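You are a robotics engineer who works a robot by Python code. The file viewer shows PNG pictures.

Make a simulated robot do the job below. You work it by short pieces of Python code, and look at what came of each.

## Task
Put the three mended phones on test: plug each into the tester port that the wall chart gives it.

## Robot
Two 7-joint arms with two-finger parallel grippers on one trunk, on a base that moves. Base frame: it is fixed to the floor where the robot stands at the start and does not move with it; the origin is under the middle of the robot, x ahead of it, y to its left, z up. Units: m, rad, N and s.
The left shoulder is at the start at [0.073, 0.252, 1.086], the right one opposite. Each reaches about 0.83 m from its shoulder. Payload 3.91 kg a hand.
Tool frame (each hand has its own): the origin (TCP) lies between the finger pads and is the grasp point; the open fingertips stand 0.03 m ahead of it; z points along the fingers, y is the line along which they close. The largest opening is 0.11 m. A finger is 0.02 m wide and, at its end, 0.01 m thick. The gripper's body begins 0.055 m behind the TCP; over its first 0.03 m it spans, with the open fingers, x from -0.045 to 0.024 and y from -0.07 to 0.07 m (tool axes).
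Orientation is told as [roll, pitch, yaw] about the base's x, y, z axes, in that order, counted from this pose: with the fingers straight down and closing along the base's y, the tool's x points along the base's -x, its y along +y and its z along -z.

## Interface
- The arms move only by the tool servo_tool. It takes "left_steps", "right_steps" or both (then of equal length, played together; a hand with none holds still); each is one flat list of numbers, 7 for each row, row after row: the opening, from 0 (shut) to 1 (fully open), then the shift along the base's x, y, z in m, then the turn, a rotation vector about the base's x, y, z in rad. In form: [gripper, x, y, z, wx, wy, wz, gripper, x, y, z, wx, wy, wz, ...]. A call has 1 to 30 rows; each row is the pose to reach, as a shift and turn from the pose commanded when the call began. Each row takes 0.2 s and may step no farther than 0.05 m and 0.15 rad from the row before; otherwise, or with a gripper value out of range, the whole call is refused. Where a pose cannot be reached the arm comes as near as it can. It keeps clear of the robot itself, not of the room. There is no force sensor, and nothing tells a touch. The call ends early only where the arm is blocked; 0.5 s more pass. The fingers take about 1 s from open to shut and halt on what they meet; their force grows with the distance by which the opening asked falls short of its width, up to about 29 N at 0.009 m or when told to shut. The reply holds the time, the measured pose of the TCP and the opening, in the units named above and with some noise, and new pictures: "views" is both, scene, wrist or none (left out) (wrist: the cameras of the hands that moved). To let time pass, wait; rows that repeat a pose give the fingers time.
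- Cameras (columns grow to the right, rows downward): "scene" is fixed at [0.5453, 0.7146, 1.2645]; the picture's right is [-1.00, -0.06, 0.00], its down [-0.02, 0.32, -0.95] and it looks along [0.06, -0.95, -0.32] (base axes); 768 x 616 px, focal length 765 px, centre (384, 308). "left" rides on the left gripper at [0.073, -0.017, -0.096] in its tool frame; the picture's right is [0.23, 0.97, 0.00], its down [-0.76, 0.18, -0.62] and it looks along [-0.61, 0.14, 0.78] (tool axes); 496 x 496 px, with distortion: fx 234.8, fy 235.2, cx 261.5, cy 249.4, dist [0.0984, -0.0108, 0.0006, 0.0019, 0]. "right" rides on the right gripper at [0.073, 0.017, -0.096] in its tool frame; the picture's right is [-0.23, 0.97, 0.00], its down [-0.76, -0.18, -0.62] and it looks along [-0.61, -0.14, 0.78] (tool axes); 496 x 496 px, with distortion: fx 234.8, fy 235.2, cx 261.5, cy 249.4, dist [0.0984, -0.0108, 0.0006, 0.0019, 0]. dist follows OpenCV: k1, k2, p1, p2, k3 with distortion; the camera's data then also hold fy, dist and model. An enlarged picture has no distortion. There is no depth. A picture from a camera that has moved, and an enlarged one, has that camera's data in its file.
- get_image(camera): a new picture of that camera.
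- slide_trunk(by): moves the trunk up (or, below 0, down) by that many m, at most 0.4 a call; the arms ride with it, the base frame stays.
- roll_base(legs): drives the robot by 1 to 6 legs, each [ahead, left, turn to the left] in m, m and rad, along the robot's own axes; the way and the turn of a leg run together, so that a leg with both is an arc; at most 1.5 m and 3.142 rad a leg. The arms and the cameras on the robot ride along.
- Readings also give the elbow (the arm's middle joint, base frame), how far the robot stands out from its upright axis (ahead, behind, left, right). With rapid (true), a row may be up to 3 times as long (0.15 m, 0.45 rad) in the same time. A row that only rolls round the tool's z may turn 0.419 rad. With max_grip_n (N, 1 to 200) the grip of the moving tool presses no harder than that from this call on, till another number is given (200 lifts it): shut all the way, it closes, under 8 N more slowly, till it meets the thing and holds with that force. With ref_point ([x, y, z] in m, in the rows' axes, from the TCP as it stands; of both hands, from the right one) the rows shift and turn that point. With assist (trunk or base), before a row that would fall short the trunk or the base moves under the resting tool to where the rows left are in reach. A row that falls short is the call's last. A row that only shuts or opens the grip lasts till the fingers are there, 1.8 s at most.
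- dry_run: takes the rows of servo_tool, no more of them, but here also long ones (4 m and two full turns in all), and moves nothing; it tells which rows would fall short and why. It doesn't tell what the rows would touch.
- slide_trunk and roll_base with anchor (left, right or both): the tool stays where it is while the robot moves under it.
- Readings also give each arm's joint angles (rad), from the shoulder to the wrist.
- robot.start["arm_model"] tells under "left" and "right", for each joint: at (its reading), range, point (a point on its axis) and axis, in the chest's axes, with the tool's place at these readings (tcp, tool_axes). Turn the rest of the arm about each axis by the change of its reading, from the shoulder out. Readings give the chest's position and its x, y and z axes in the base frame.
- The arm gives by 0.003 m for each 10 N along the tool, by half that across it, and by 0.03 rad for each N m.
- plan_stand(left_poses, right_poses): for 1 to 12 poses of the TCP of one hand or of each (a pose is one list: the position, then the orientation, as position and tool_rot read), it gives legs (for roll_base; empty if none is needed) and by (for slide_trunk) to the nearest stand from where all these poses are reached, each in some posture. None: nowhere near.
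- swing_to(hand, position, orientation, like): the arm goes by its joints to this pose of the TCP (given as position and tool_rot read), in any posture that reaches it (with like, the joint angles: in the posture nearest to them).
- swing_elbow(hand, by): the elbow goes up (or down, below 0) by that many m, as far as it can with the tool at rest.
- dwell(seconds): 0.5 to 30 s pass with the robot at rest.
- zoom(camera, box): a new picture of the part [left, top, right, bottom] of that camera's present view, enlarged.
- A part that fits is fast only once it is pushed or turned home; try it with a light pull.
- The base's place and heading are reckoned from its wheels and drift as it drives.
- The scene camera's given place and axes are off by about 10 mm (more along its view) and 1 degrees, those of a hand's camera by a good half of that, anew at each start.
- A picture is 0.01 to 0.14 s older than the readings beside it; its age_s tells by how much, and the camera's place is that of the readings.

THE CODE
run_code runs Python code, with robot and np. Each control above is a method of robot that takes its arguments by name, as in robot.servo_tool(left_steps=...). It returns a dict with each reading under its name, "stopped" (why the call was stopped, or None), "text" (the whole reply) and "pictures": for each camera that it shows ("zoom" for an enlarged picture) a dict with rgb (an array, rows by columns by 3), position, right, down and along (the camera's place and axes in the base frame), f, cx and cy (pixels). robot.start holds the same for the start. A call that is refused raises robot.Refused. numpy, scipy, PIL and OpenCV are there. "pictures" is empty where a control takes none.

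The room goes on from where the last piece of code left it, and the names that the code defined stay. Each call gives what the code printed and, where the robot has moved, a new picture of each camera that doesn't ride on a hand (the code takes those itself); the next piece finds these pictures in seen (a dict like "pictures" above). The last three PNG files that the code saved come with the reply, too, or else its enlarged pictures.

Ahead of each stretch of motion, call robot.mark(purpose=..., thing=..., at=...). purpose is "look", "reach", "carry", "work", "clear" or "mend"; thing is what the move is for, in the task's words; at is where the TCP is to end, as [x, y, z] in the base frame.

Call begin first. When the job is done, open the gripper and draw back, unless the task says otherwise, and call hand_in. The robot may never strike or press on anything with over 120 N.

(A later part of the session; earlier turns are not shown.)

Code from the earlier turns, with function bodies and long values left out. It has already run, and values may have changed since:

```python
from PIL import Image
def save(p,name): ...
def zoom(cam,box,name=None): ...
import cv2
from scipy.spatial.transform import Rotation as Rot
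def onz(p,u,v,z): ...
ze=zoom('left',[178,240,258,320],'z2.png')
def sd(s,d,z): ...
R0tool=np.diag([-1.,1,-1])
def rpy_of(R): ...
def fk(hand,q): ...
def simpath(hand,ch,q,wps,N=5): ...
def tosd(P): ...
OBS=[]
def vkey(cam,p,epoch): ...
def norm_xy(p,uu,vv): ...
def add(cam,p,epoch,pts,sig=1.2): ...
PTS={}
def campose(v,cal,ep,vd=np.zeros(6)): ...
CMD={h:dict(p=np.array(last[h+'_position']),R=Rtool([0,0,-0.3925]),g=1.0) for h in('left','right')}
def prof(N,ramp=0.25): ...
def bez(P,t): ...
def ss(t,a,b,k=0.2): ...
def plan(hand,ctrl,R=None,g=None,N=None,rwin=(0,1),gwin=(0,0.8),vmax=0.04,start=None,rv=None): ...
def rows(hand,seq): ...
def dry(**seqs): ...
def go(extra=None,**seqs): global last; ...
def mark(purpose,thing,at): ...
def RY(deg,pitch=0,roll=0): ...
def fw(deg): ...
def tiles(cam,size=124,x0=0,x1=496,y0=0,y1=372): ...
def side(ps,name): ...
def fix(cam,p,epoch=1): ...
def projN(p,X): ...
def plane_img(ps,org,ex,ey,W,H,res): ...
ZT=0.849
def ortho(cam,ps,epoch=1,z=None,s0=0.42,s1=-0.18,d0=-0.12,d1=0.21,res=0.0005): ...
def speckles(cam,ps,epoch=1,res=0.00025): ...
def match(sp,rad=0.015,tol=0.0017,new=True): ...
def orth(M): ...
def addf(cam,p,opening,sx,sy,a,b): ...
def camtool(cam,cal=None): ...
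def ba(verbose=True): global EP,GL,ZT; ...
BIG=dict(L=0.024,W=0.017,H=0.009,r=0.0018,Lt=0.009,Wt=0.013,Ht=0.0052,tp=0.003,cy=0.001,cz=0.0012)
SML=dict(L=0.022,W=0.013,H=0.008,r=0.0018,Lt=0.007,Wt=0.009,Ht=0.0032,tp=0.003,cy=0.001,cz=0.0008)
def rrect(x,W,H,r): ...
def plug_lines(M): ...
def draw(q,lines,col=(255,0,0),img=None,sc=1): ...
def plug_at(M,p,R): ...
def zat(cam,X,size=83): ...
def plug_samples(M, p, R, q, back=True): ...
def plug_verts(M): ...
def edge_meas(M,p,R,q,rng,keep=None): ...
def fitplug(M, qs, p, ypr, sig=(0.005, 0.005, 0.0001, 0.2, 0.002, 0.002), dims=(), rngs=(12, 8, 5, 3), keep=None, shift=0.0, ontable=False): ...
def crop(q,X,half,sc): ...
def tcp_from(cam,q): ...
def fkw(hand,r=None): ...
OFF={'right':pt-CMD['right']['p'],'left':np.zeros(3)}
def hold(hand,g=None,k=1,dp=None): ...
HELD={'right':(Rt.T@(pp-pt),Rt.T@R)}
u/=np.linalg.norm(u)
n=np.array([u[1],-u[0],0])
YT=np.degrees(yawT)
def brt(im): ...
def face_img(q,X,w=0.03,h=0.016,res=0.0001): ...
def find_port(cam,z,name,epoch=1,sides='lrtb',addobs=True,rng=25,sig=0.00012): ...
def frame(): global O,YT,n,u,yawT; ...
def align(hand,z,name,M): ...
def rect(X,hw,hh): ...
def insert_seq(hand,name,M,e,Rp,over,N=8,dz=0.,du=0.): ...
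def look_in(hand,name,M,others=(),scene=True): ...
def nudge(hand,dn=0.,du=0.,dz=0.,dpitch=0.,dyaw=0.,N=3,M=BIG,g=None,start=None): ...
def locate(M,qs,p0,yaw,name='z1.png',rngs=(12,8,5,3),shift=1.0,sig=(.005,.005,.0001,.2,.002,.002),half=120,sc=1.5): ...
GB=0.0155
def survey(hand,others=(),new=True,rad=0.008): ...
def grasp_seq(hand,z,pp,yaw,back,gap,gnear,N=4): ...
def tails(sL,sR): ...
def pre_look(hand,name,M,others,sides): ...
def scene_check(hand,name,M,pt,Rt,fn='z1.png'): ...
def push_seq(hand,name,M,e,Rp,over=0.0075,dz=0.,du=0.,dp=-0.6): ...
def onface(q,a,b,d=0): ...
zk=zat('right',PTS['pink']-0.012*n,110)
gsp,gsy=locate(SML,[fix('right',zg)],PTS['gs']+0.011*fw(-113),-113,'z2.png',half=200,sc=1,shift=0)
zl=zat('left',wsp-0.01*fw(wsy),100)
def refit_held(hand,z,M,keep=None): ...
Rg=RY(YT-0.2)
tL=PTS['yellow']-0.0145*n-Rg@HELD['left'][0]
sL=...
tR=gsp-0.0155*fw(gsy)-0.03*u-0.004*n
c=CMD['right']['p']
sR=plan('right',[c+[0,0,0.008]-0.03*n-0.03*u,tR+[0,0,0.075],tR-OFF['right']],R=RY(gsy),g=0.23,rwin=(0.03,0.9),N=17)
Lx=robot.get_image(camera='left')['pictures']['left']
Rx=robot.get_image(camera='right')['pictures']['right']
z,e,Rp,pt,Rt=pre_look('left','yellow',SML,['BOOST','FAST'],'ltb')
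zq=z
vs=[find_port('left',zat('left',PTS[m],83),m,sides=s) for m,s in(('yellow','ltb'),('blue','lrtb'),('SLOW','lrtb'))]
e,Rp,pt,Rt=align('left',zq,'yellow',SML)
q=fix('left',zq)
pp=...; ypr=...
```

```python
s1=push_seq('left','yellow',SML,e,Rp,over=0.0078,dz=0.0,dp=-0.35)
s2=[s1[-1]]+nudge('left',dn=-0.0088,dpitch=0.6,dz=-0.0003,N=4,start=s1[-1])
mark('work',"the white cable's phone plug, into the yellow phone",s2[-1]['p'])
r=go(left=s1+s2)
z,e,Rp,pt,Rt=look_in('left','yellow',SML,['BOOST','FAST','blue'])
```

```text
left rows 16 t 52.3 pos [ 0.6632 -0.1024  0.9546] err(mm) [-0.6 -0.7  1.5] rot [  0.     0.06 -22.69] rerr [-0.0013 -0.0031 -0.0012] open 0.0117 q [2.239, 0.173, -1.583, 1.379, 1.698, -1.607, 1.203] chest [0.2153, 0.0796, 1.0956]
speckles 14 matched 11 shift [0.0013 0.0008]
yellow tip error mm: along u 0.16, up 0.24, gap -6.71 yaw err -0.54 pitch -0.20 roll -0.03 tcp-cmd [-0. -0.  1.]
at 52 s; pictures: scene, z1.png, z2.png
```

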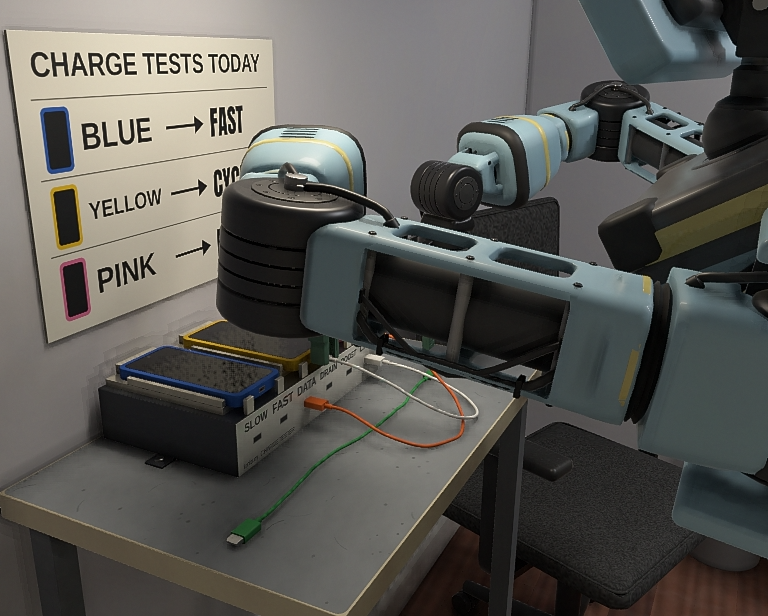

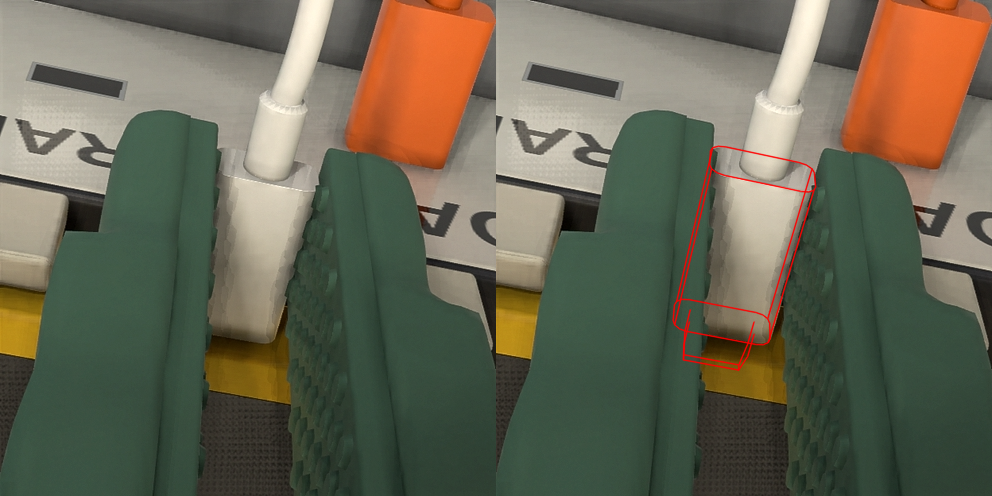

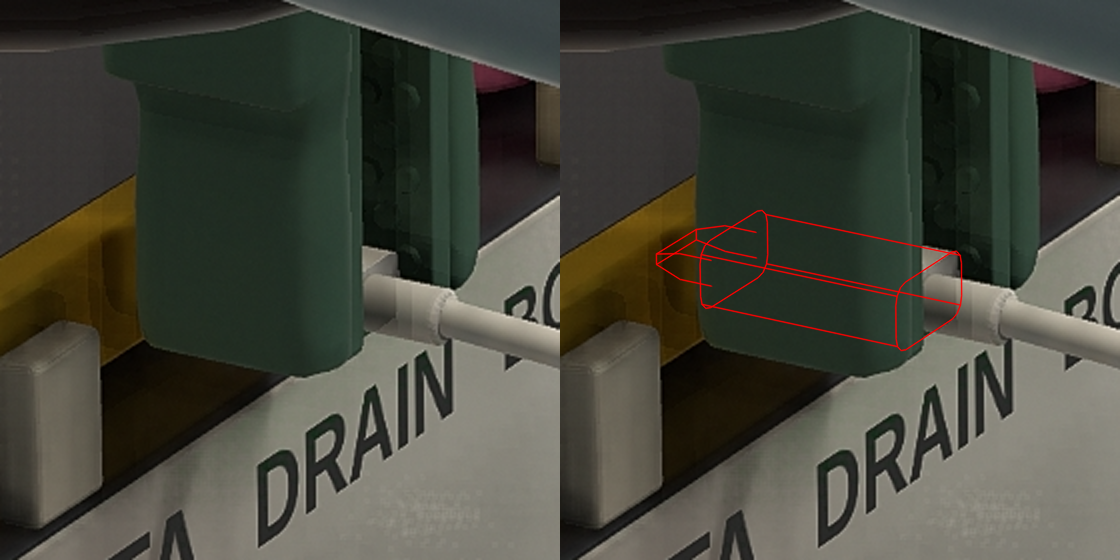

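```python
def top_img(q,s,z,res=0.00005): return brt(plane_img([q],sd(s+0.012,-0.02,z),-u,-n,480,700,res))
a=top_img(fix('left',zq),0.125,0.9336);b=top_img(fix('left',z),0.125,0.9336);c=top_img(fix('right',zk),0.02,0.9336)
side([a,b,c],'z1.png')
zz=zat('left',PTS['yellow'],83);Image.fromarray(cv2.resize(brt(zz['rgb'][130:380,130:380]),None,fx=3,fy=3,interpolation=cv2.INTER_CUBIC)).save('z2.png')
```

```text
at 52 s; pictures: z1.png, z2.png
```

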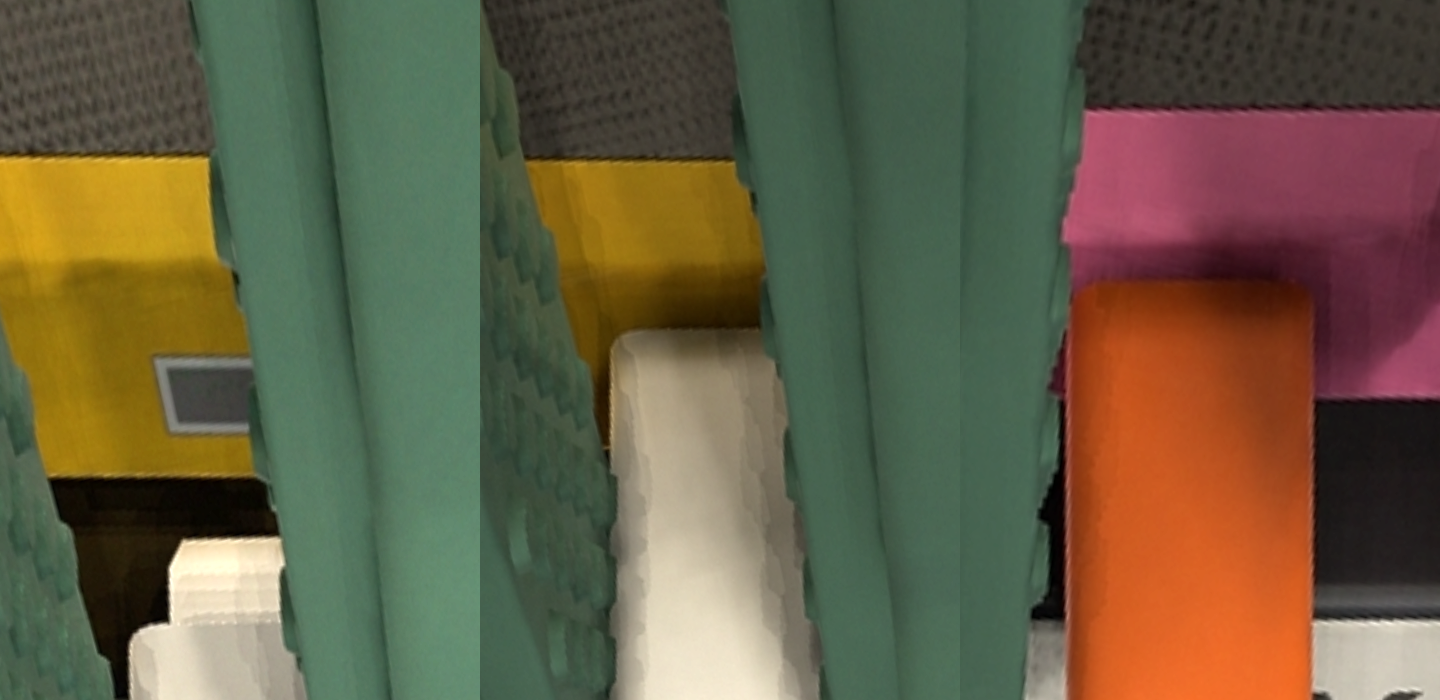

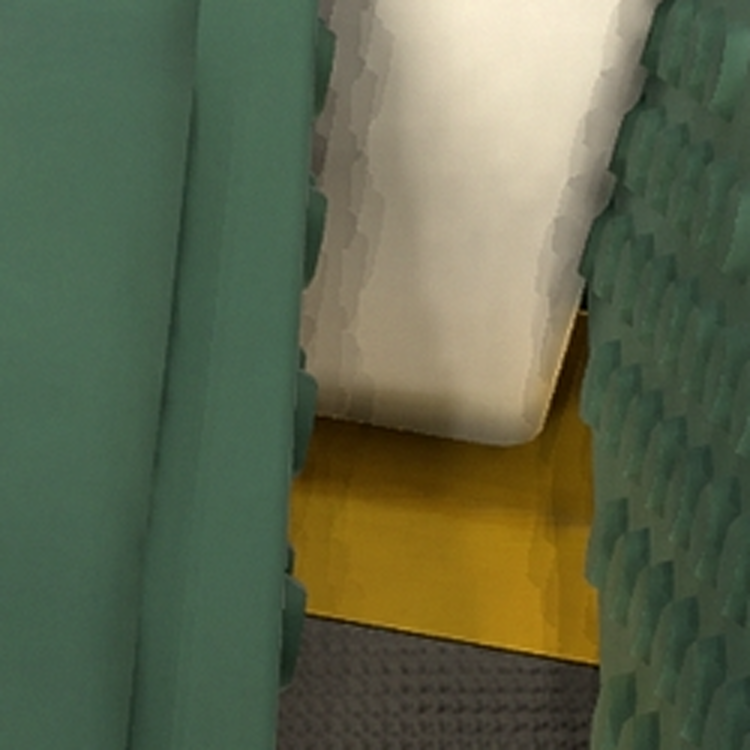

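```python
s1=nudge('left',dn=0.001,N=1,g=0.12)+hold('left',0.168,2,0.001*n)
c=s1[-1];s2=plan('left',[c['p']+[0,0,0.006]-0.003*n,c['p']+[0,0,0.022]-0.005*n],N=3,start=c)
mark('clear',"the white cable's phone plug",s2[-1]['p'])
r=go(left=s1+s2)
zk2=zat('left',PTS['yellow']-0.012*n,110)
TR=survey('right',rad=0.005);TL=survey('left',['BOOST','FAST','blue'],rad=0.005);ba(False);frame()
zr=zat('right',gsp-0.01*fw(gsy),100)
gsp,gsy=locate(SML,[fix('right',zr)],gsp,gsy,'z1.png',half=200,sc=1,shift=0)
zg=zat('scene',PTS['gb'],128)
gbp,gby=locate(BIG,[fix('scene',zg,0),fix('left',ze,0)],PTS['gb']+0.012*fw(67),67,'z1.png')
zs=zoom('scene',[290,320,530,512]);qs=fix('scene',zs,0)
Rx=robot.get_image(camera='right')['pictures']['right'];qr=fix('right',Rx)
side([zk2,Rx],'z2.png');save(zs,'z3.png')
```

```text
left rows 6 t 54.8 pos [ 0.6593 -0.0979  0.9768] err(mm) [-0.8  2.3  1.7] rot [  0.06   0.   -22.75] rerr [-0.0007 -0.0044 -0.0022] open 0.0183 q [2.276, 0.176, -1.574, 1.386, 1.731, -1.63, 1.21] chest [0.2146, 0.0793, 1.0983]
speckles 14 matched 11 shift [ 0.0002 -0.0009]
speckles 18 matched 15 shift [-0.0008  0.0009]
plug [ 0.5367 -0.2476  0.8534] [-0.0575  0.0722  0.8534] [-113.1208    0.0294   -0.0015] [-0. -0.]
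plug [0.7058 0.1469 0.854 ] [0.3717 0.0636 0.854 ] [66.8106  0.0244 -0.0158] [-0.0485 -0.2334  0.1141 -0.1522]
at 55 s; pictures: scene, z1.png, z2.png, z3.png
```

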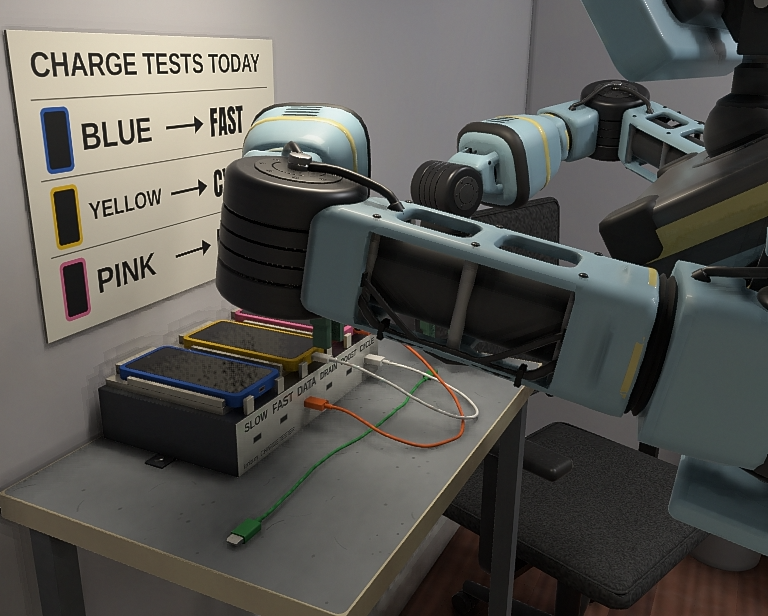

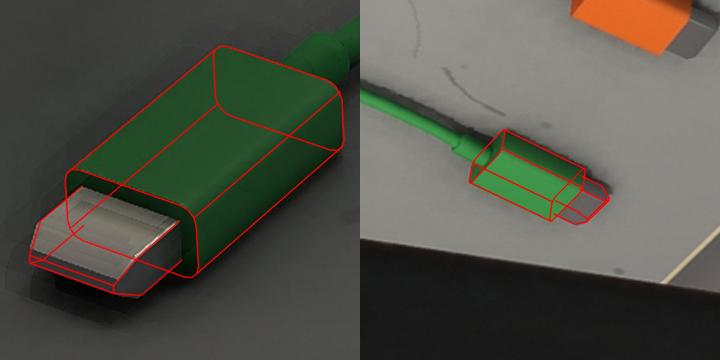

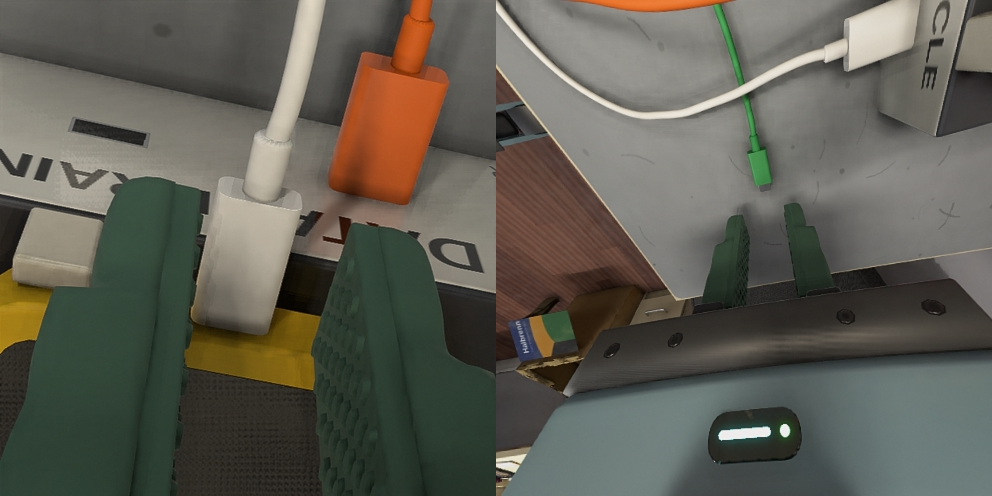

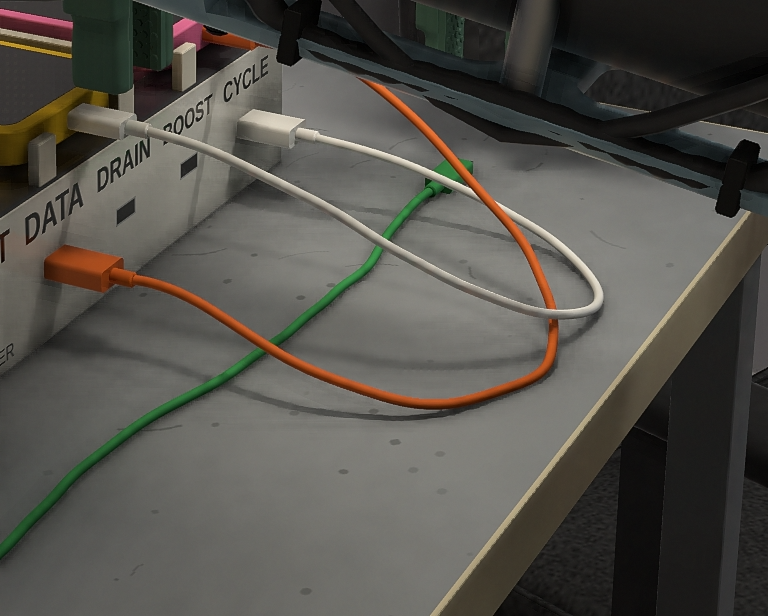

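```python
for a,b in[(155,116),(220,103),(80,92)]: print([tosd(onz(qr,a,b,z)) for z in(0.855,0.87)])
print([tosd(onz(qs,a,b,0.853)) for a,b in[(440,406),(545,370)]],tosd(onz(qs,600,300,0.86)))
tL=gbp-GB*fw(gby);tL[2]=ZT+0.03+0.022
c=CMD['left']['p']
sL=plan('left',[c+[0,0,0.008]-0.05*n+0.04*u,tL+[0,0,0.085],tL-OFF['left']],R=RY(gby),g=0.28,rwin=(0.03,0.9),N=17)
for a in sL: print(tosd(a['p']),round(np.degrees(rpy_of(a['R'])[2])))
mark('reach',"the green cable's two plugs",tL-[0,0,0.021])
r=go(left=sL)
TL=survey('left',rad=0.005);TR=survey('right',rad=0.005);ba(False);frame()
zl=zat('left',gbp-0.01*fw(gby),100);zr=zat('right',gsp-0.01*fw(gsy),100)
gbp,gby=locate(BIG,[fix('left',zl)],gbp,gby,'z1.png',half=200,sc=1,shift=0)
gsp,gsy=locate(SML,[fix('right',zr)],gsp,gsy,'z2.png',half=200,sc=1,shift=0)
for h,z in (('left',zl),('right',zr)):
    pt,Rt=tcp_from(h,fix(h,z));print(h,'tcp-cmd',(pt-CMD[h]['p'])*1e3,np.degrees(rpy_of(Rt)),np.degrees(rpy_of(CMD[h]['R'])))
```

```text
[array([-0.0032,  0.1263,  0.855 ]), array([-0.0021,  0.1199,  0.87  ])]
[array([-0.006 ,  0.0874,  0.855 ]), array([-0.0046,  0.0846,  0.87  ])]
[array([0.015, 0.159, 0.855]), array([0.0144, 0.1495, 0.87  ])]
[array([0.139 , 0.1471, 0.853 ]), array([0.0976, 0.1699, 0.853 ])] [0.0493 0.173  0.86  ]
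[0.1282 0.0162 0.9756] -22
[0.1346 0.0219 0.9765] -20
[0.1455 0.029  0.9776] -15
[0.1615 0.0363 0.9786] -7
[0.1813 0.043  0.979 ] 0
[0.2016 0.0482 0.9786] 8
[0.2221 0.0522 0.9774] 15
[0.2427 0.0555 0.9753] 23
[0.2632 0.058  0.972 ] 30
[0.2836 0.06   0.9674] 38
[0.3035 0.0615 0.961 ] 45
[0.3224 0.0625 0.9522] 53
[0.3393 0.0631 0.9399] 60
[0.3502 0.0632 0.9261] 65
[0.355  0.0631 0.914 ] 67
[0.3564 0.0631 0.9055] 67
[0.3566 0.063  0.9013] 67
left rows 17 t 58.7 pos [0.7005 0.1315 0.9012] err(mm) [-0.2 -1.2 -0.1] rot [ 0.11  0.29 66.58] rerr [-0.0038  0.0038 -0.0041] open 0.0302 q [2.241, 0.873, -1.721, 1.939, 1.637, -1.491, 2.611] chest [0.2146, 0.0793, 1.0959]
speckles 13 matched 11 shift [-0.0001  0.0004]
speckles 13 matched 13 shift [ 0.0001 -0.001 ]
plug [0.7058 0.1471 0.8539] [0.3718 0.0637 0.8539] [66.9821  0.0481  0.011 ] [ 0. -0.]
plug [ 0.5367 -0.2476  0.8533] [-0.0576  0.0722  0.8533] [-113.1429    0.0327   -0.0017] [-0. -0.]
left tcp-cmd [-1.2571 -0.259   0.5346] [ 0.0903  0.3082 66.6411] [ 0.      0.     66.8106]
right tcp-cmd [-0.5681 -1.4953  0.8914] [  -0.0341   -0.1226 -113.1098] [   0.        0.     -113.0875]
at 59 s; pictures: scene, z1.png, z2.png
```

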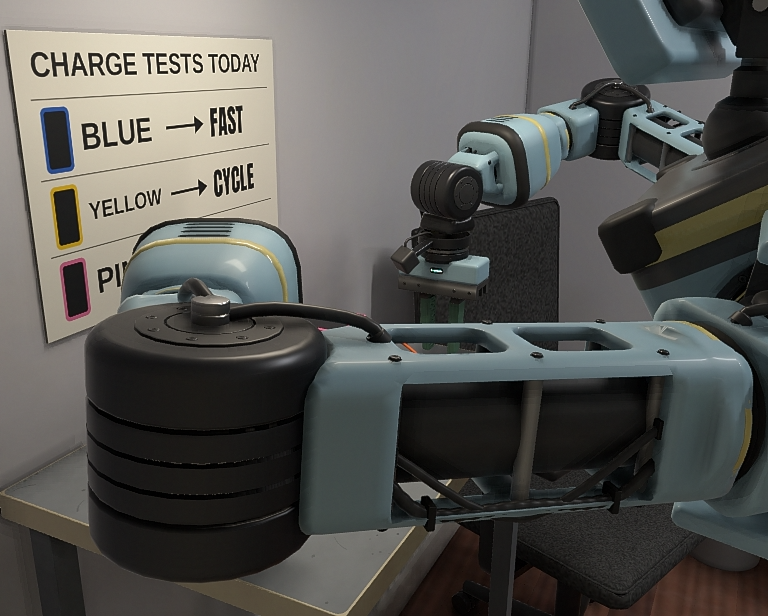

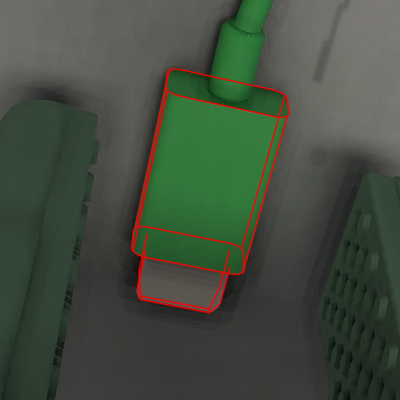

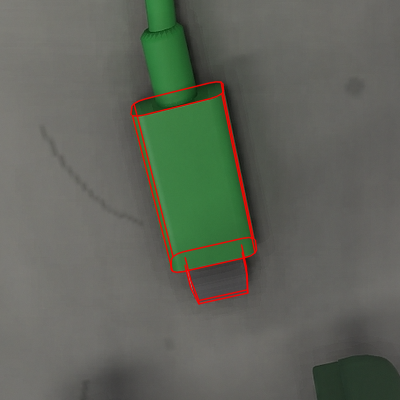

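```python
sL,tL=grasp_seq('left',zl,gbp,gby,GB,0.0008,0.25,N=6);sR,tR=grasp_seq('right',zr,gsp,gsy,0.0148,0.0011,0.22,N=6)
for a in sR: print(tosd(a['p']))
mark('reach',"the green cable's two plugs",tL)
r=go(right=sR,left=sL)
zl=zat('left',gbp-0.01*fw(gby),100);zr=zat('right',gsp-0.01*fw(gsy),100)
TL=survey('left',rad=0.005);TR=survey('right',rad=0.005);ba(False);frame()
HELD['left']=(np.array([-GB,0,0.0271]),R0tool.copy());HELD['right']=(np.array([-0.0152,0,0.0275]),R0tool.copy())
ims=[]
for h,z,M in(('left',zl,BIG),('right',zr,SML)):
    refit_held(h,z,M);q=fix(h,z);pt,Rt=tcp_from(h,q);print(h,'gap',pt[2]-0.03-ZT,'tcp-cmd',(pt-CMD[h]['p'])*1e3)
    ims.append(draw(q,plug_at(M,pt+Rt@HELD[h][0],Rt@HELD[h][1])))
side(ims,'z1.png');ZH={'left':zl,'right':zr}
```

```text
[-0.069   0.0746  0.9074]
[-0.0611  0.0738  0.9027]
[-0.0536  0.0731  0.8974]
[-0.0468  0.0724  0.8912]
[-0.0418  0.072   0.8836]
[-0.0412  0.0719  0.8801]
[-0.0412  0.0719  0.8801]
[-0.0412  0.0719  0.8801]
right rows 8 t 61.0 pos [ 0.5425 -0.233   0.8796] err(mm) [-0.6 -0.5 -0.5] rot [  -0.29   -0.23 -113.16] rerr [-0.0017  0.0062 -0.0006] open 0.0117 q [2.433, 0.628, -2.035, 1.923, 1.738, -1.239, 2.787] chest [0.2141, 0.0787, 1.0975]
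left rows 8 t 61.0 pos [0.7014 0.1342 0.8798] err(mm) [ 0.4  1.2 -0.3] rot [-0.17  0.06 67.09] rerr [-0.0021 -0.0024 -0.0001] open 0.0146 q [2.211, 0.869, -1.756, 1.939, 1.597, -1.447, 2.623] chest [0.2141, 0.0787, 1.0975]
speckles 10 matched 10 shift [-0.0013 -0.    ]
speckles 6 matched 5 shift [-0.0008  0.0002]
held [-0.0153 -0.0001  0.0267] [-0.1131  0.0143  0.0975]
left gap 0.0007673593365715714 tcp-cmd [-1.2145  0.1198  0.4167]
held [-0.0148 -0.0001  0.0271] [0.0334 0.2136 0.1514]
right gap 0.0005150867154894989 tcp-cmd [-0.342  -1.4709  0.2213]
at 61 s; pictures: scene, z1.png
```

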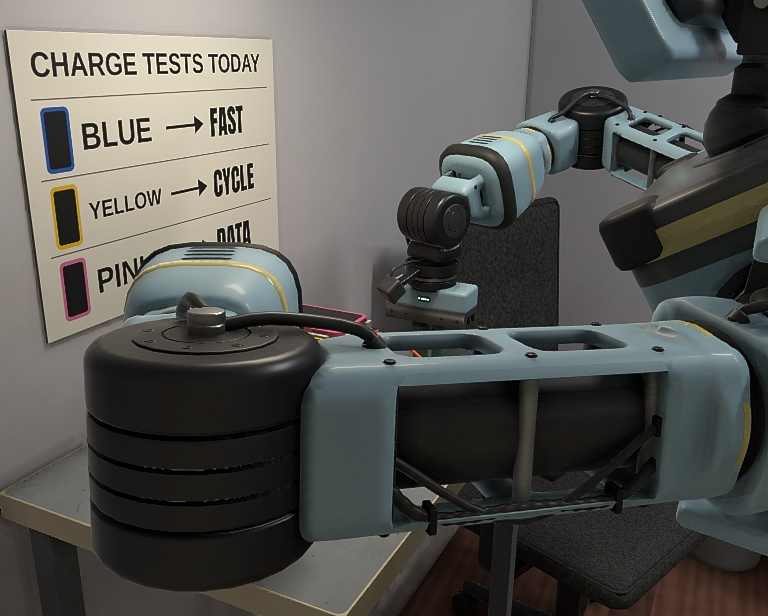

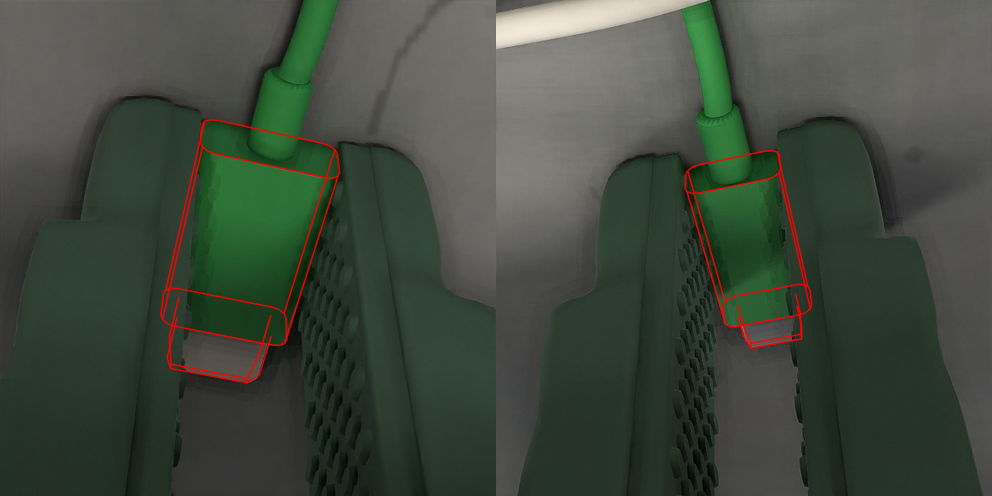

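```python
cL=CMD['left']['p'];cR=CMD['right']['p'];N=11
aL=sd(0.312,0.178,0.905);aR=sd(-0.047,0.182,0.902)
sL=plan('left',[cL+[0,0,0.012]-0.015*n-0.006*u,sd(0.335,0.16,0.885),aL],R=RY(40),rwin=(0.1,1),N=N)
sR=plan('right',[cR+[0,0,0.010]-0.015*n,sd(-0.046,0.165,0.883),aR],R=RY(-84),rwin=(0.1,1),N=N)
tails(sL,sR);dry(left=sL,right=sR)
```

```text
[0.34   0.0632 0.8531] 67 [-0.0262  0.0717  0.8531] -113 0.3662
[0.3389 0.0664 0.855 ] 67 [-0.0262  0.0748  0.8546] -113 0.3652
[0.3365 0.0747 0.8575] 66 [-0.0265  0.0825  0.8566] -112 0.363
[0.333  0.0886 0.8596] 64 [-0.027   0.0953  0.8582] -110 0.3601
[0.3291 0.1041 0.8611] 61 [-0.0278  0.1096  0.8593] -106 0.3569
[0.3251 0.1195 0.8623] 57 [-0.0287  0.1239  0.8603] -102 0.3538
[0.3207 0.1348 0.8637] 54 [-0.0296  0.1381  0.8614] -99 0.3504
[0.3159 0.1498 0.8655] 50 [-0.0306  0.1523  0.8629] -95 0.3465
[0.3103 0.1643 0.8682] 47 [-0.0317  0.1663  0.8652] -91 0.342
[0.304  0.1767 0.8722] 43 [-0.0328  0.1789  0.8689] -88 0.3368
[0.2993 0.1836 0.876 ] 41 [-0.0335  0.1863  0.8727] -85 0.3328
[0.297 0.186 0.878] 40 [-0.0338  0.1891  0.875 ] -84 0.3308
every row is in reach
at 61 s; pictures: scene
```

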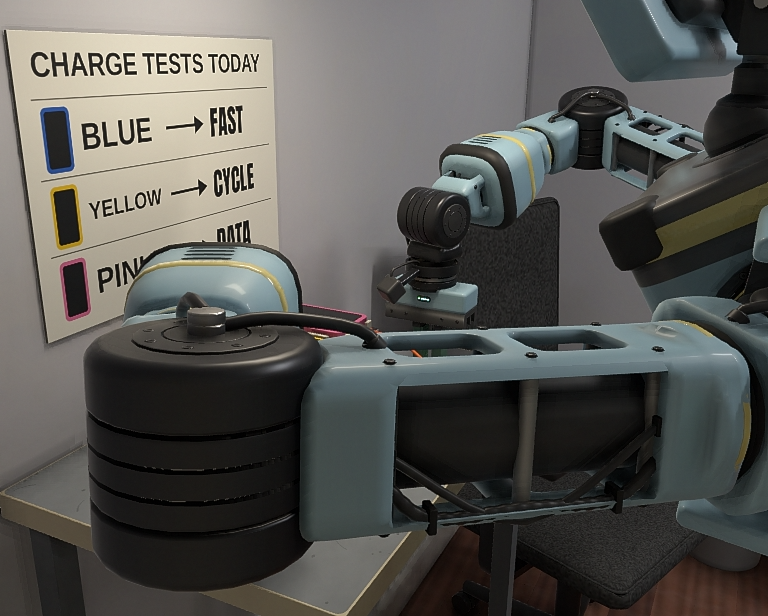

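```python
mark('carry',"the green cable, out from under the other two",aL)
r=go(left=sL,right=sR)
Lx=robot.get_image(camera='left')['pictures']['left'];Rx=robot.get_image(camera='right')['pictures']['right'];side([Lx,Rx],'z3.png')
```

```text
left rows 11 t 63.7 pos [0.5771 0.1362 0.9066] err(mm) [-0.5  1.6  1.6] rot [ 0.11 -0.06 39.76] rerr [ 0.0022  0.0005 -0.0041] open 0.0146 q [2.279, 0.881, -1.724, 2.349, 1.634, -1.482, 2.545] chest [0.2145, 0.0807, 1.0975]
right rows 11 t 63.7 pos [ 0.4402 -0.1968  0.9022] err(mm) [ 1.2 -0.2  0.2] rot [ -0.06   0.06 -83.94] rerr [0.0009 0.0011 0.0011] open 0.0117 q [2.529, 0.757, -2.012, 2.335, 1.7, -1.264, 2.562] chest [0.2145, 0.0807, 1.0975]
at 64 s; pictures: scene, z3.png
```

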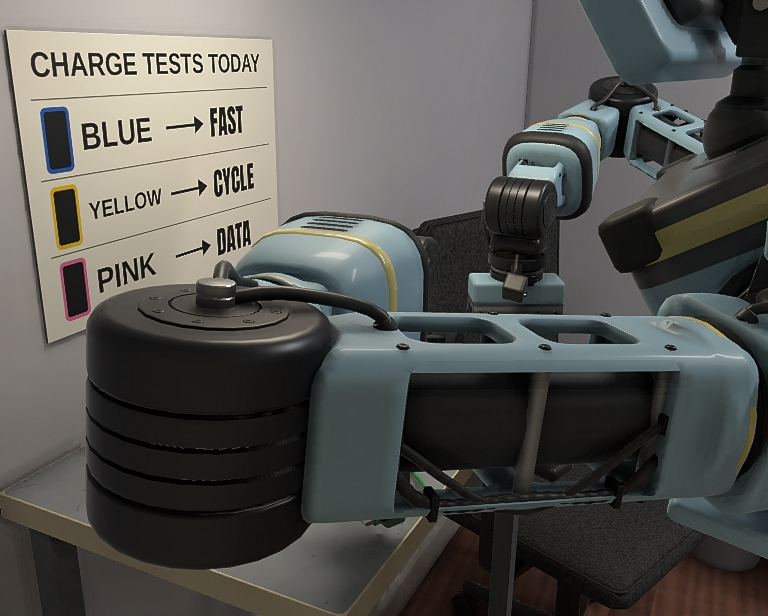

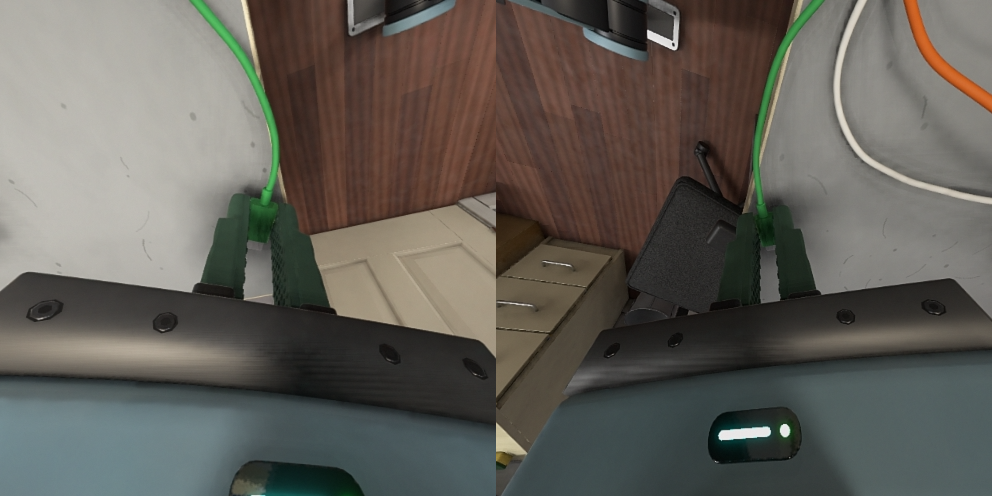

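```python
ql=fix('left',Lx);qr=fix('right',Rx)
for a,b in[(274,160),(268,115),(245,60),(192,0)]: print('L',[tosd(onz(ql,a,b,z)) for z in(0.853,0.865,0.875)])
for a,b in[(261,150),(272,85),(295,35),(322,0)]: print('R',[tosd(onz(qr,a,b,z)) for z in(0.853,0.865,0.875)])
for a,b in[(339,90),(366,0)]: print('white',[tosd(onz(qr,a,b,z)) for z in(0.853,0.865,0.875)])
z_=zoom('scene',[340,400,500,528],'z1.png');z2_=zoom('right',[250,0,496,200],'z2.png')
```

```text
L [array([0.2903, 0.1928, 0.853 ]), array([0.2864, 0.1932, 0.865 ]), array([0.2832, 0.1935, 0.875 ])]
L [array([0.2669, 0.1947, 0.853 ]), array([0.2649, 0.1949, 0.865 ]), array([0.2633, 0.1951, 0.875 ])]
L [array([0.2431, 0.1892, 0.853 ]), array([0.243 , 0.1899, 0.865 ]), array([0.243 , 0.1904, 0.875 ])]
L [array([0.2206, 0.1733, 0.853 ]), array([0.2224, 0.1753, 0.865 ]), array([0.2239, 0.1769, 0.875 ])]
R [array([-0.0108,  0.1965,  0.853 ]), array([-0.0074,  0.1972,  0.865 ]), array([-0.0046,  0.1979,  0.875 ])]
R [array([0.0209, 0.1989, 0.853 ]), array([0.0217, 0.1995, 0.865 ]), array([0.0225, 0.1999, 0.875 ])]
R [array([0.0405, 0.1937, 0.853 ]), array([0.0399, 0.1947, 0.865 ]), array([0.0393, 0.1955, 0.875 ])]
R [array([0.0529, 0.1862, 0.853 ]), array([0.0513, 0.1877, 0.865 ]), array([0.0499, 0.1891, 0.875 ])]
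white [array([0.0272, 0.1644, 0.853 ]), array([0.0275, 0.1677, 0.865 ]), array([0.0278, 0.1704, 0.875 ])]
white [array([0.0571, 0.168 , 0.853 ]), array([0.0551, 0.171 , 0.865 ]), array([0.0534, 0.1735, 0.875 ])]
at 64 s; pictures: z1.png, z2.png
```

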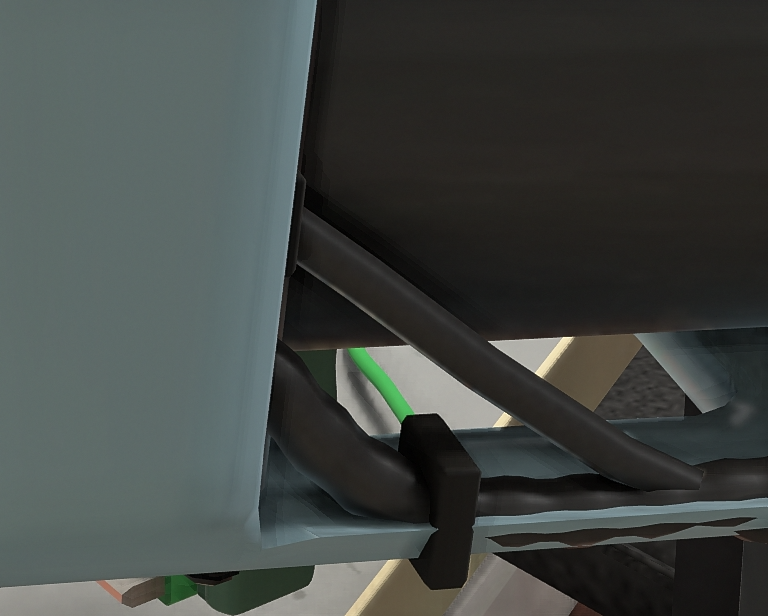

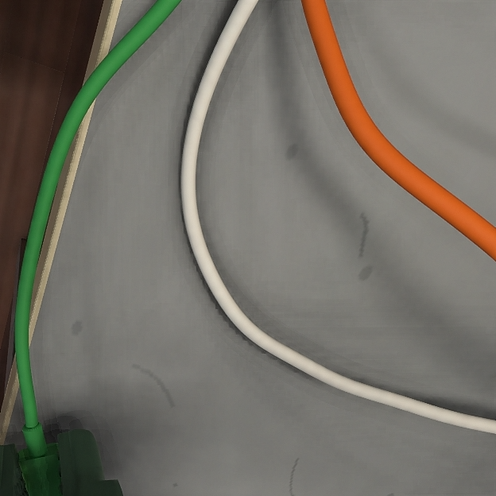

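```python
cL=CMD['left']['p'];cR=CMD['right']['p'];N=8
aL=sd(0.305,0.212,0.985);aR=sd(-0.047,0.215,0.99)
sL=plan('left',[sd(0.314,0.222,0.92),aL],R=RY(24),N=N)
sR=plan('right',[sd(-0.049,0.225,0.92),aR],R=RY(-68),N=N)
tails(sL,sR);dry(left=sL,right=sR)
```

```text
[0.297 0.186 0.878] 40 [-0.0338  0.1891  0.875 ] -84 0.3308
[0.2973 0.1908 0.8798] 39 [-0.0341  0.194   0.8772] -83 0.3314
[0.2978 0.2018 0.8857] 37 [-0.0348  0.205   0.8844] -81 0.3326
[0.2977 0.2131 0.8968] 34 [-0.0355  0.2159  0.8971] -79 0.3332
[0.297  0.2204 0.9107] 32 [-0.0359  0.2226  0.9124] -76 0.3329
[0.2958 0.224  0.9259] 29 [-0.0361  0.2259  0.9286] -74 0.3319
[0.2944 0.2249 0.9413] 27 [-0.0362  0.2266  0.9451] -71 0.3306
[0.2933 0.2243 0.9531] 25 [-0.0362  0.226   0.9578] -69 0.3295
[0.2928 0.2238 0.958 ] 24 [-0.0362  0.2254  0.963 ] -68 0.329
every row is in reach
at 64 s; pictures: scene
```

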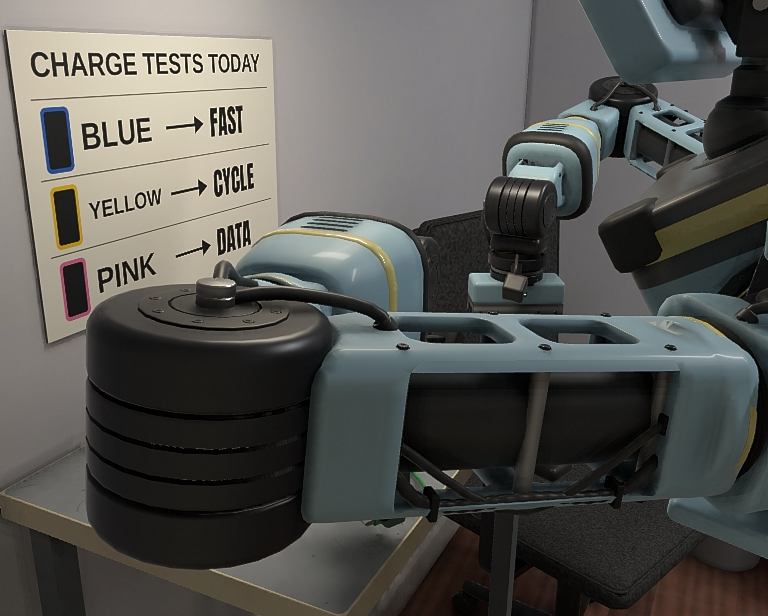

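```python
mark('carry',"the green cable, up and clear of the other two",aL)
r=go(left=sL,right=sR)
Lx=robot.get_image(camera='left')['pictures']['left'];Rx=robot.get_image(camera='right')['pictures']['right'];side([Lx,Rx],'z3.png')
```

```text
left rows 8 t 65.8 pos [0.5416 0.1417 0.9851] err(mm) [-1.8  0.8  0.1] rot [ 0.11  0.06 24.24] rerr [0.0014 0.0017 0.0041] open 0.0146 q [2.442, 0.871, -1.566, 2.409, 1.909, -1.587, 2.356] chest [0.2158, 0.0791, 1.0941]
right rows 8 t 65.8 pos [ 0.4073 -0.1833  0.9902] err(mm) [-1.1  0.9  0.2] rot [  0.11   0.17 -68.24] rerr [ 0.0035 -0.0007 -0.0042] open 0.0117 q [2.669, 0.813, -1.789, 2.395, 1.974, -1.433, 2.309] chest [0.2158, 0.0791, 1.0941]
at 66 s; pictures: scene, z3.png
```

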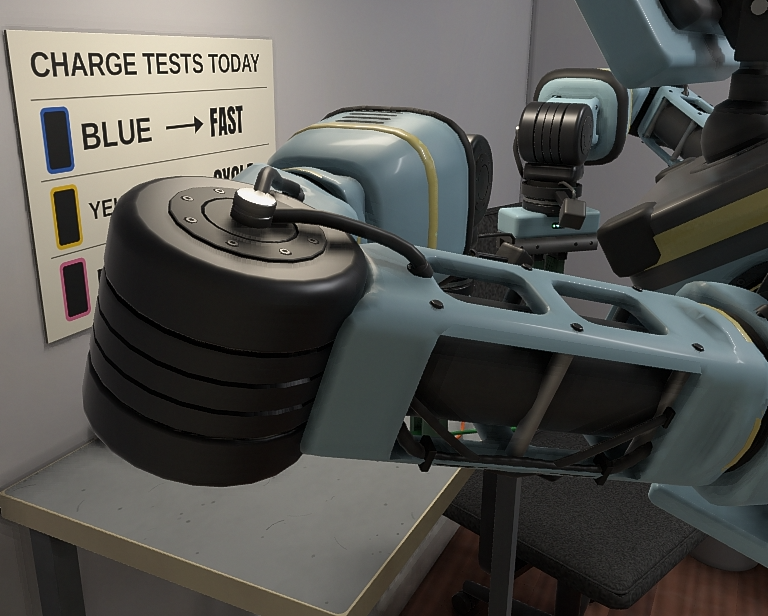

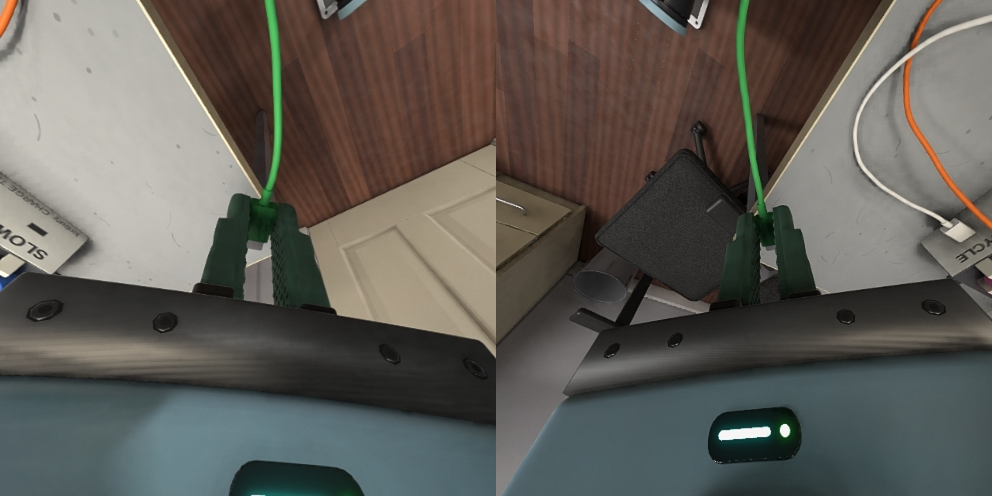

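```python
Rg=RY(YT);OFF['left']=np.array([-0.0011,0.0001,0.0006])
tL=PTS['FAST']-0.018*n-Rg@HELD['left'][0];tR=sd(0.005,0.085,0.995)
cL=CMD['left']['p'];cR=CMD['right']['p'];N=13
sL=plan('left',[sd(0.24,0.15,0.99),sd(0.2,0.08,0.93),tL-OFF['left']],R=Rg,rwin=(0,0.8),N=N)
sR=plan('right',[sd(-0.03,0.15,1.005),tR],R=Rg,rwin=(0,0.8),N=N)
tails(sL,sR)
mark('carry',"the green cable: its tester plug to the FAST port",tL)
r=go(left=sL,right=sR)
Lx=robot.get_image(camera='left')['pictures']['left'];Rx=robot.get_image(camera='right')['pictures']['right'];side([Lx,Rx],'z3.png')
z,e,Rp,pt,Rt=pre_look('left','FAST',BIG,['DRAIN','BOOST'],'ltb');zq=z
```

```text
[0.2928 0.2238 0.958 ] 24 [-0.0362  0.2254  0.963 ] -68 0.329
[0.2892 0.2204 0.9582] 23 [-0.0357  0.2226  0.9637] -67 0.3249
[0.2818 0.213  0.9582] 19 [-0.0346  0.2166  0.9651] -63 0.3165
[0.2707 0.2009 0.9568] 13 [-0.0326  0.207   0.9671] -57 0.3035
[0.2572 0.1847 0.9528] 8 [-0.0296  0.1945  0.9691] -52 0.2875
[0.245  0.1681 0.9468] 2 [-0.0263  0.182   0.9706] -46 0.2727
[0.2341 0.1511 0.9389] -3 [-0.0228  0.1694  0.9715] -41 0.2596
[0.2246 0.1338 0.9296] -9 [-0.0189  0.1568  0.972 ] -35 0.2482
[0.2165 0.1161 0.9192] -15 [-0.0148  0.1442  0.9719] -30 0.2389
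[0.2099 0.098  0.9079] -19 [-0.0102  0.1315  0.9714] -25 0.2316
[0.2045 0.0793 0.8962] -22 [-0.0048  0.119   0.9704] -22 0.2255
[0.2013 0.0641 0.8869] -22 [0.0002 0.1091 0.9693] -22 0.222
[0.2003 0.0539 0.8812] -22 [0.0035 0.1028 0.9684] -22 0.2208
[0.2002 0.0492 0.8787] -22 [0.005 0.1   0.968] -22 0.2206
left rows 13 t 68.9 pos [ 0.6704 -0.0256  0.9062] err(mm) [-0.3 -1.8  0.5] rot [  0.06   0.06 -21.89] rerr [0.0013 0.0006 0.0032] open 0.0146 q [2.178, 0.414, -1.644, 1.656, 1.635, -1.52, 1.246] chest [0.2145, 0.0795, 1.0969]
right rows 13 t 68.9 pos [ 0.5493 -0.1847  0.9955] err(mm) [0.9 0.2 0.5] rot [  0.11   0.06 -21.77] rerr [0.0022 0.0002 0.0052] open 0.0117 q [2.471, 0.562, -1.721, 1.88, 1.881, -1.525, 1.278] chest [0.2145, 0.0795, 1.0969]
speckles 10 matched 8 shift [-0.0007 -0.0005]
FAST tip error mm: along u -0.11, up -0.57, gap 7.46 yaw err 0.04 pitch 0.06 roll -0.22 tcp-cmd [-0.  -0.3  0.1]
at 69 s; pictures: scene, z3.png, z1.png, z2.png
```

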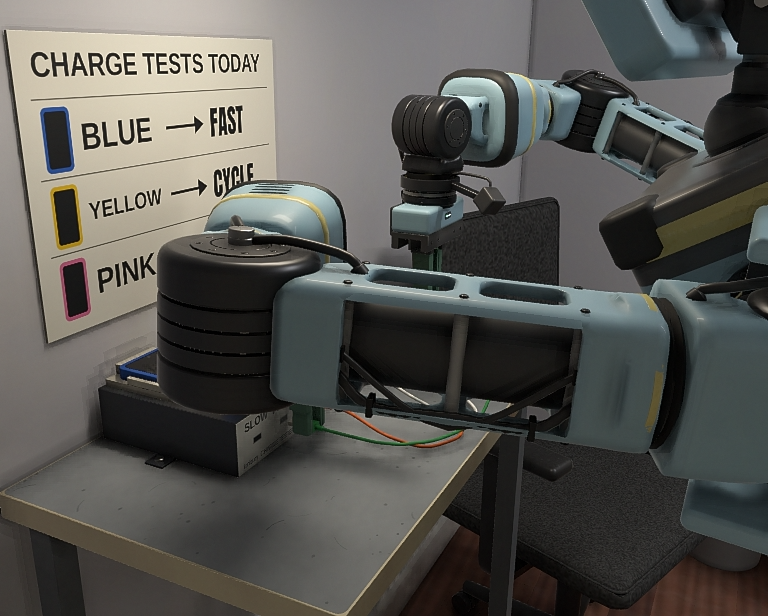

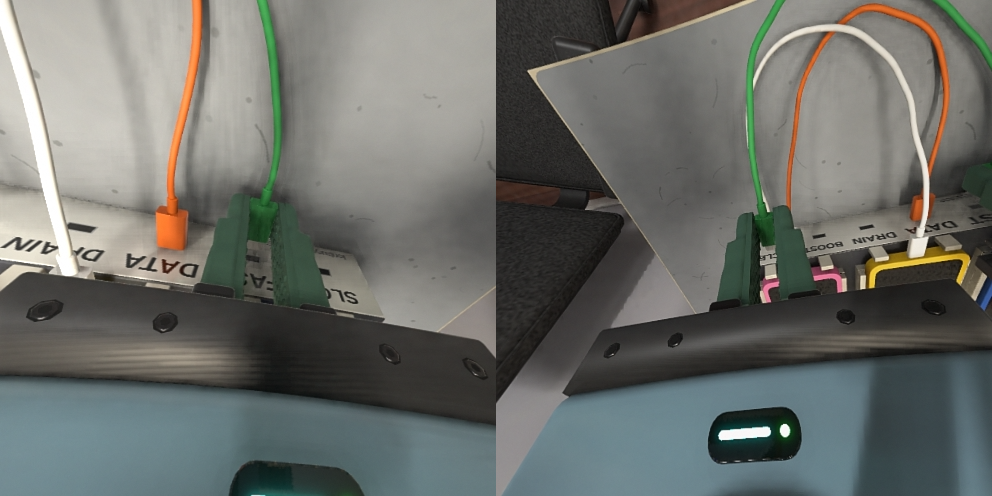

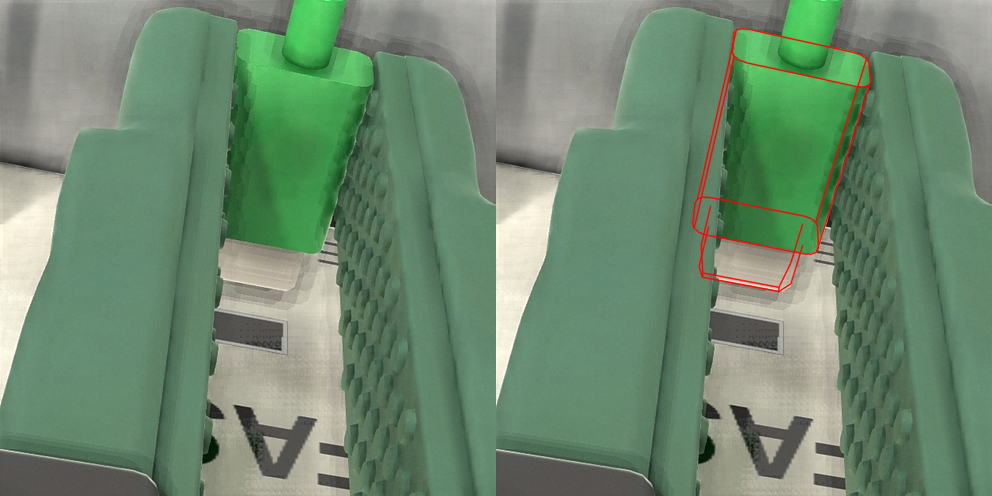

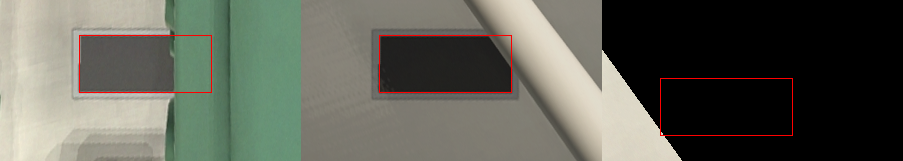

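```python
kL=vkey('left',Lx,1);OBS[:]=[o for o in OBS if not(o[0]==kL and o[1]=='BOOST')];ba(False);frame()
refit_held('left',ZH['left'],BIG)
e,Rp,pt,Rt=align('left',zq,'FAST',BIG);scene_check('left','FAST',BIG,pt,Rt)
```

```text
held [-0.0153 -0.0001  0.0267] [-0.1127  0.0215  0.0971]
FAST tip error mm: along u -0.16, up -0.83, gap 7.33 yaw err 0.09 pitch 0.15 roll 0.07 tcp-cmd [ 0.  -0.6 -0.1]
scene px/mm up [[-0.3168 -9.8344]] n [[-9.1681 -2.2812]]
at 69 s; pictures: z1.png
```

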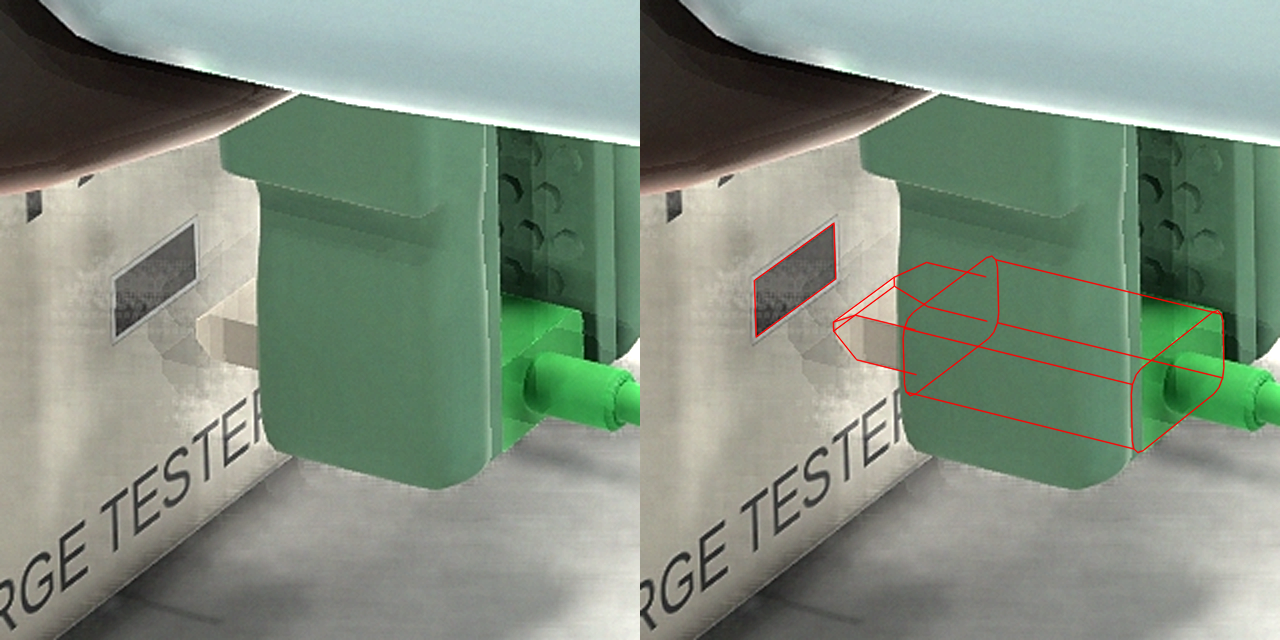

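```python
s1=push_seq('left','FAST',BIG,e,Rp,over=0.008,dz=-0.0001,dp=-0.7)
s2=[s1[-1]]+nudge('left',dn=-0.0094,dpitch=0.6,dz=-0.0003,N=4,start=s1[-1])
mark('work',"the green cable's tester plug, into the FAST port",s2[-1]['p'])
r=go(left=s1+s2)
z,e,Rp,pt,Rt=look_in('left','FAST',BIG,[])
```

```text
left rows 16 t 72.2 pos [ 0.6883 -0.0304  0.9056] err(mm) [ 3.4 -1.1 -0.9] rot [ -0.29  -0.63 -22.29] rerr [-0.0081 -0.0067 -0.0023] open 0.0146 q [2.169, 0.4, -1.635, 1.597, 1.621, -1.522, 1.197] chest [0.216, 0.0792, 1.0973]
speckles 12 matched 9 shift [ 0.001  -0.0001]
FAST tip error mm: along u -0.30, up -0.01, gap -9.82 yaw err -0.29 pitch -0.45 roll -0.19 tcp-cmd [ 1.4 -1.2 -0.3]
at 72 s; pictures: scene, z1.png, z2.png
```

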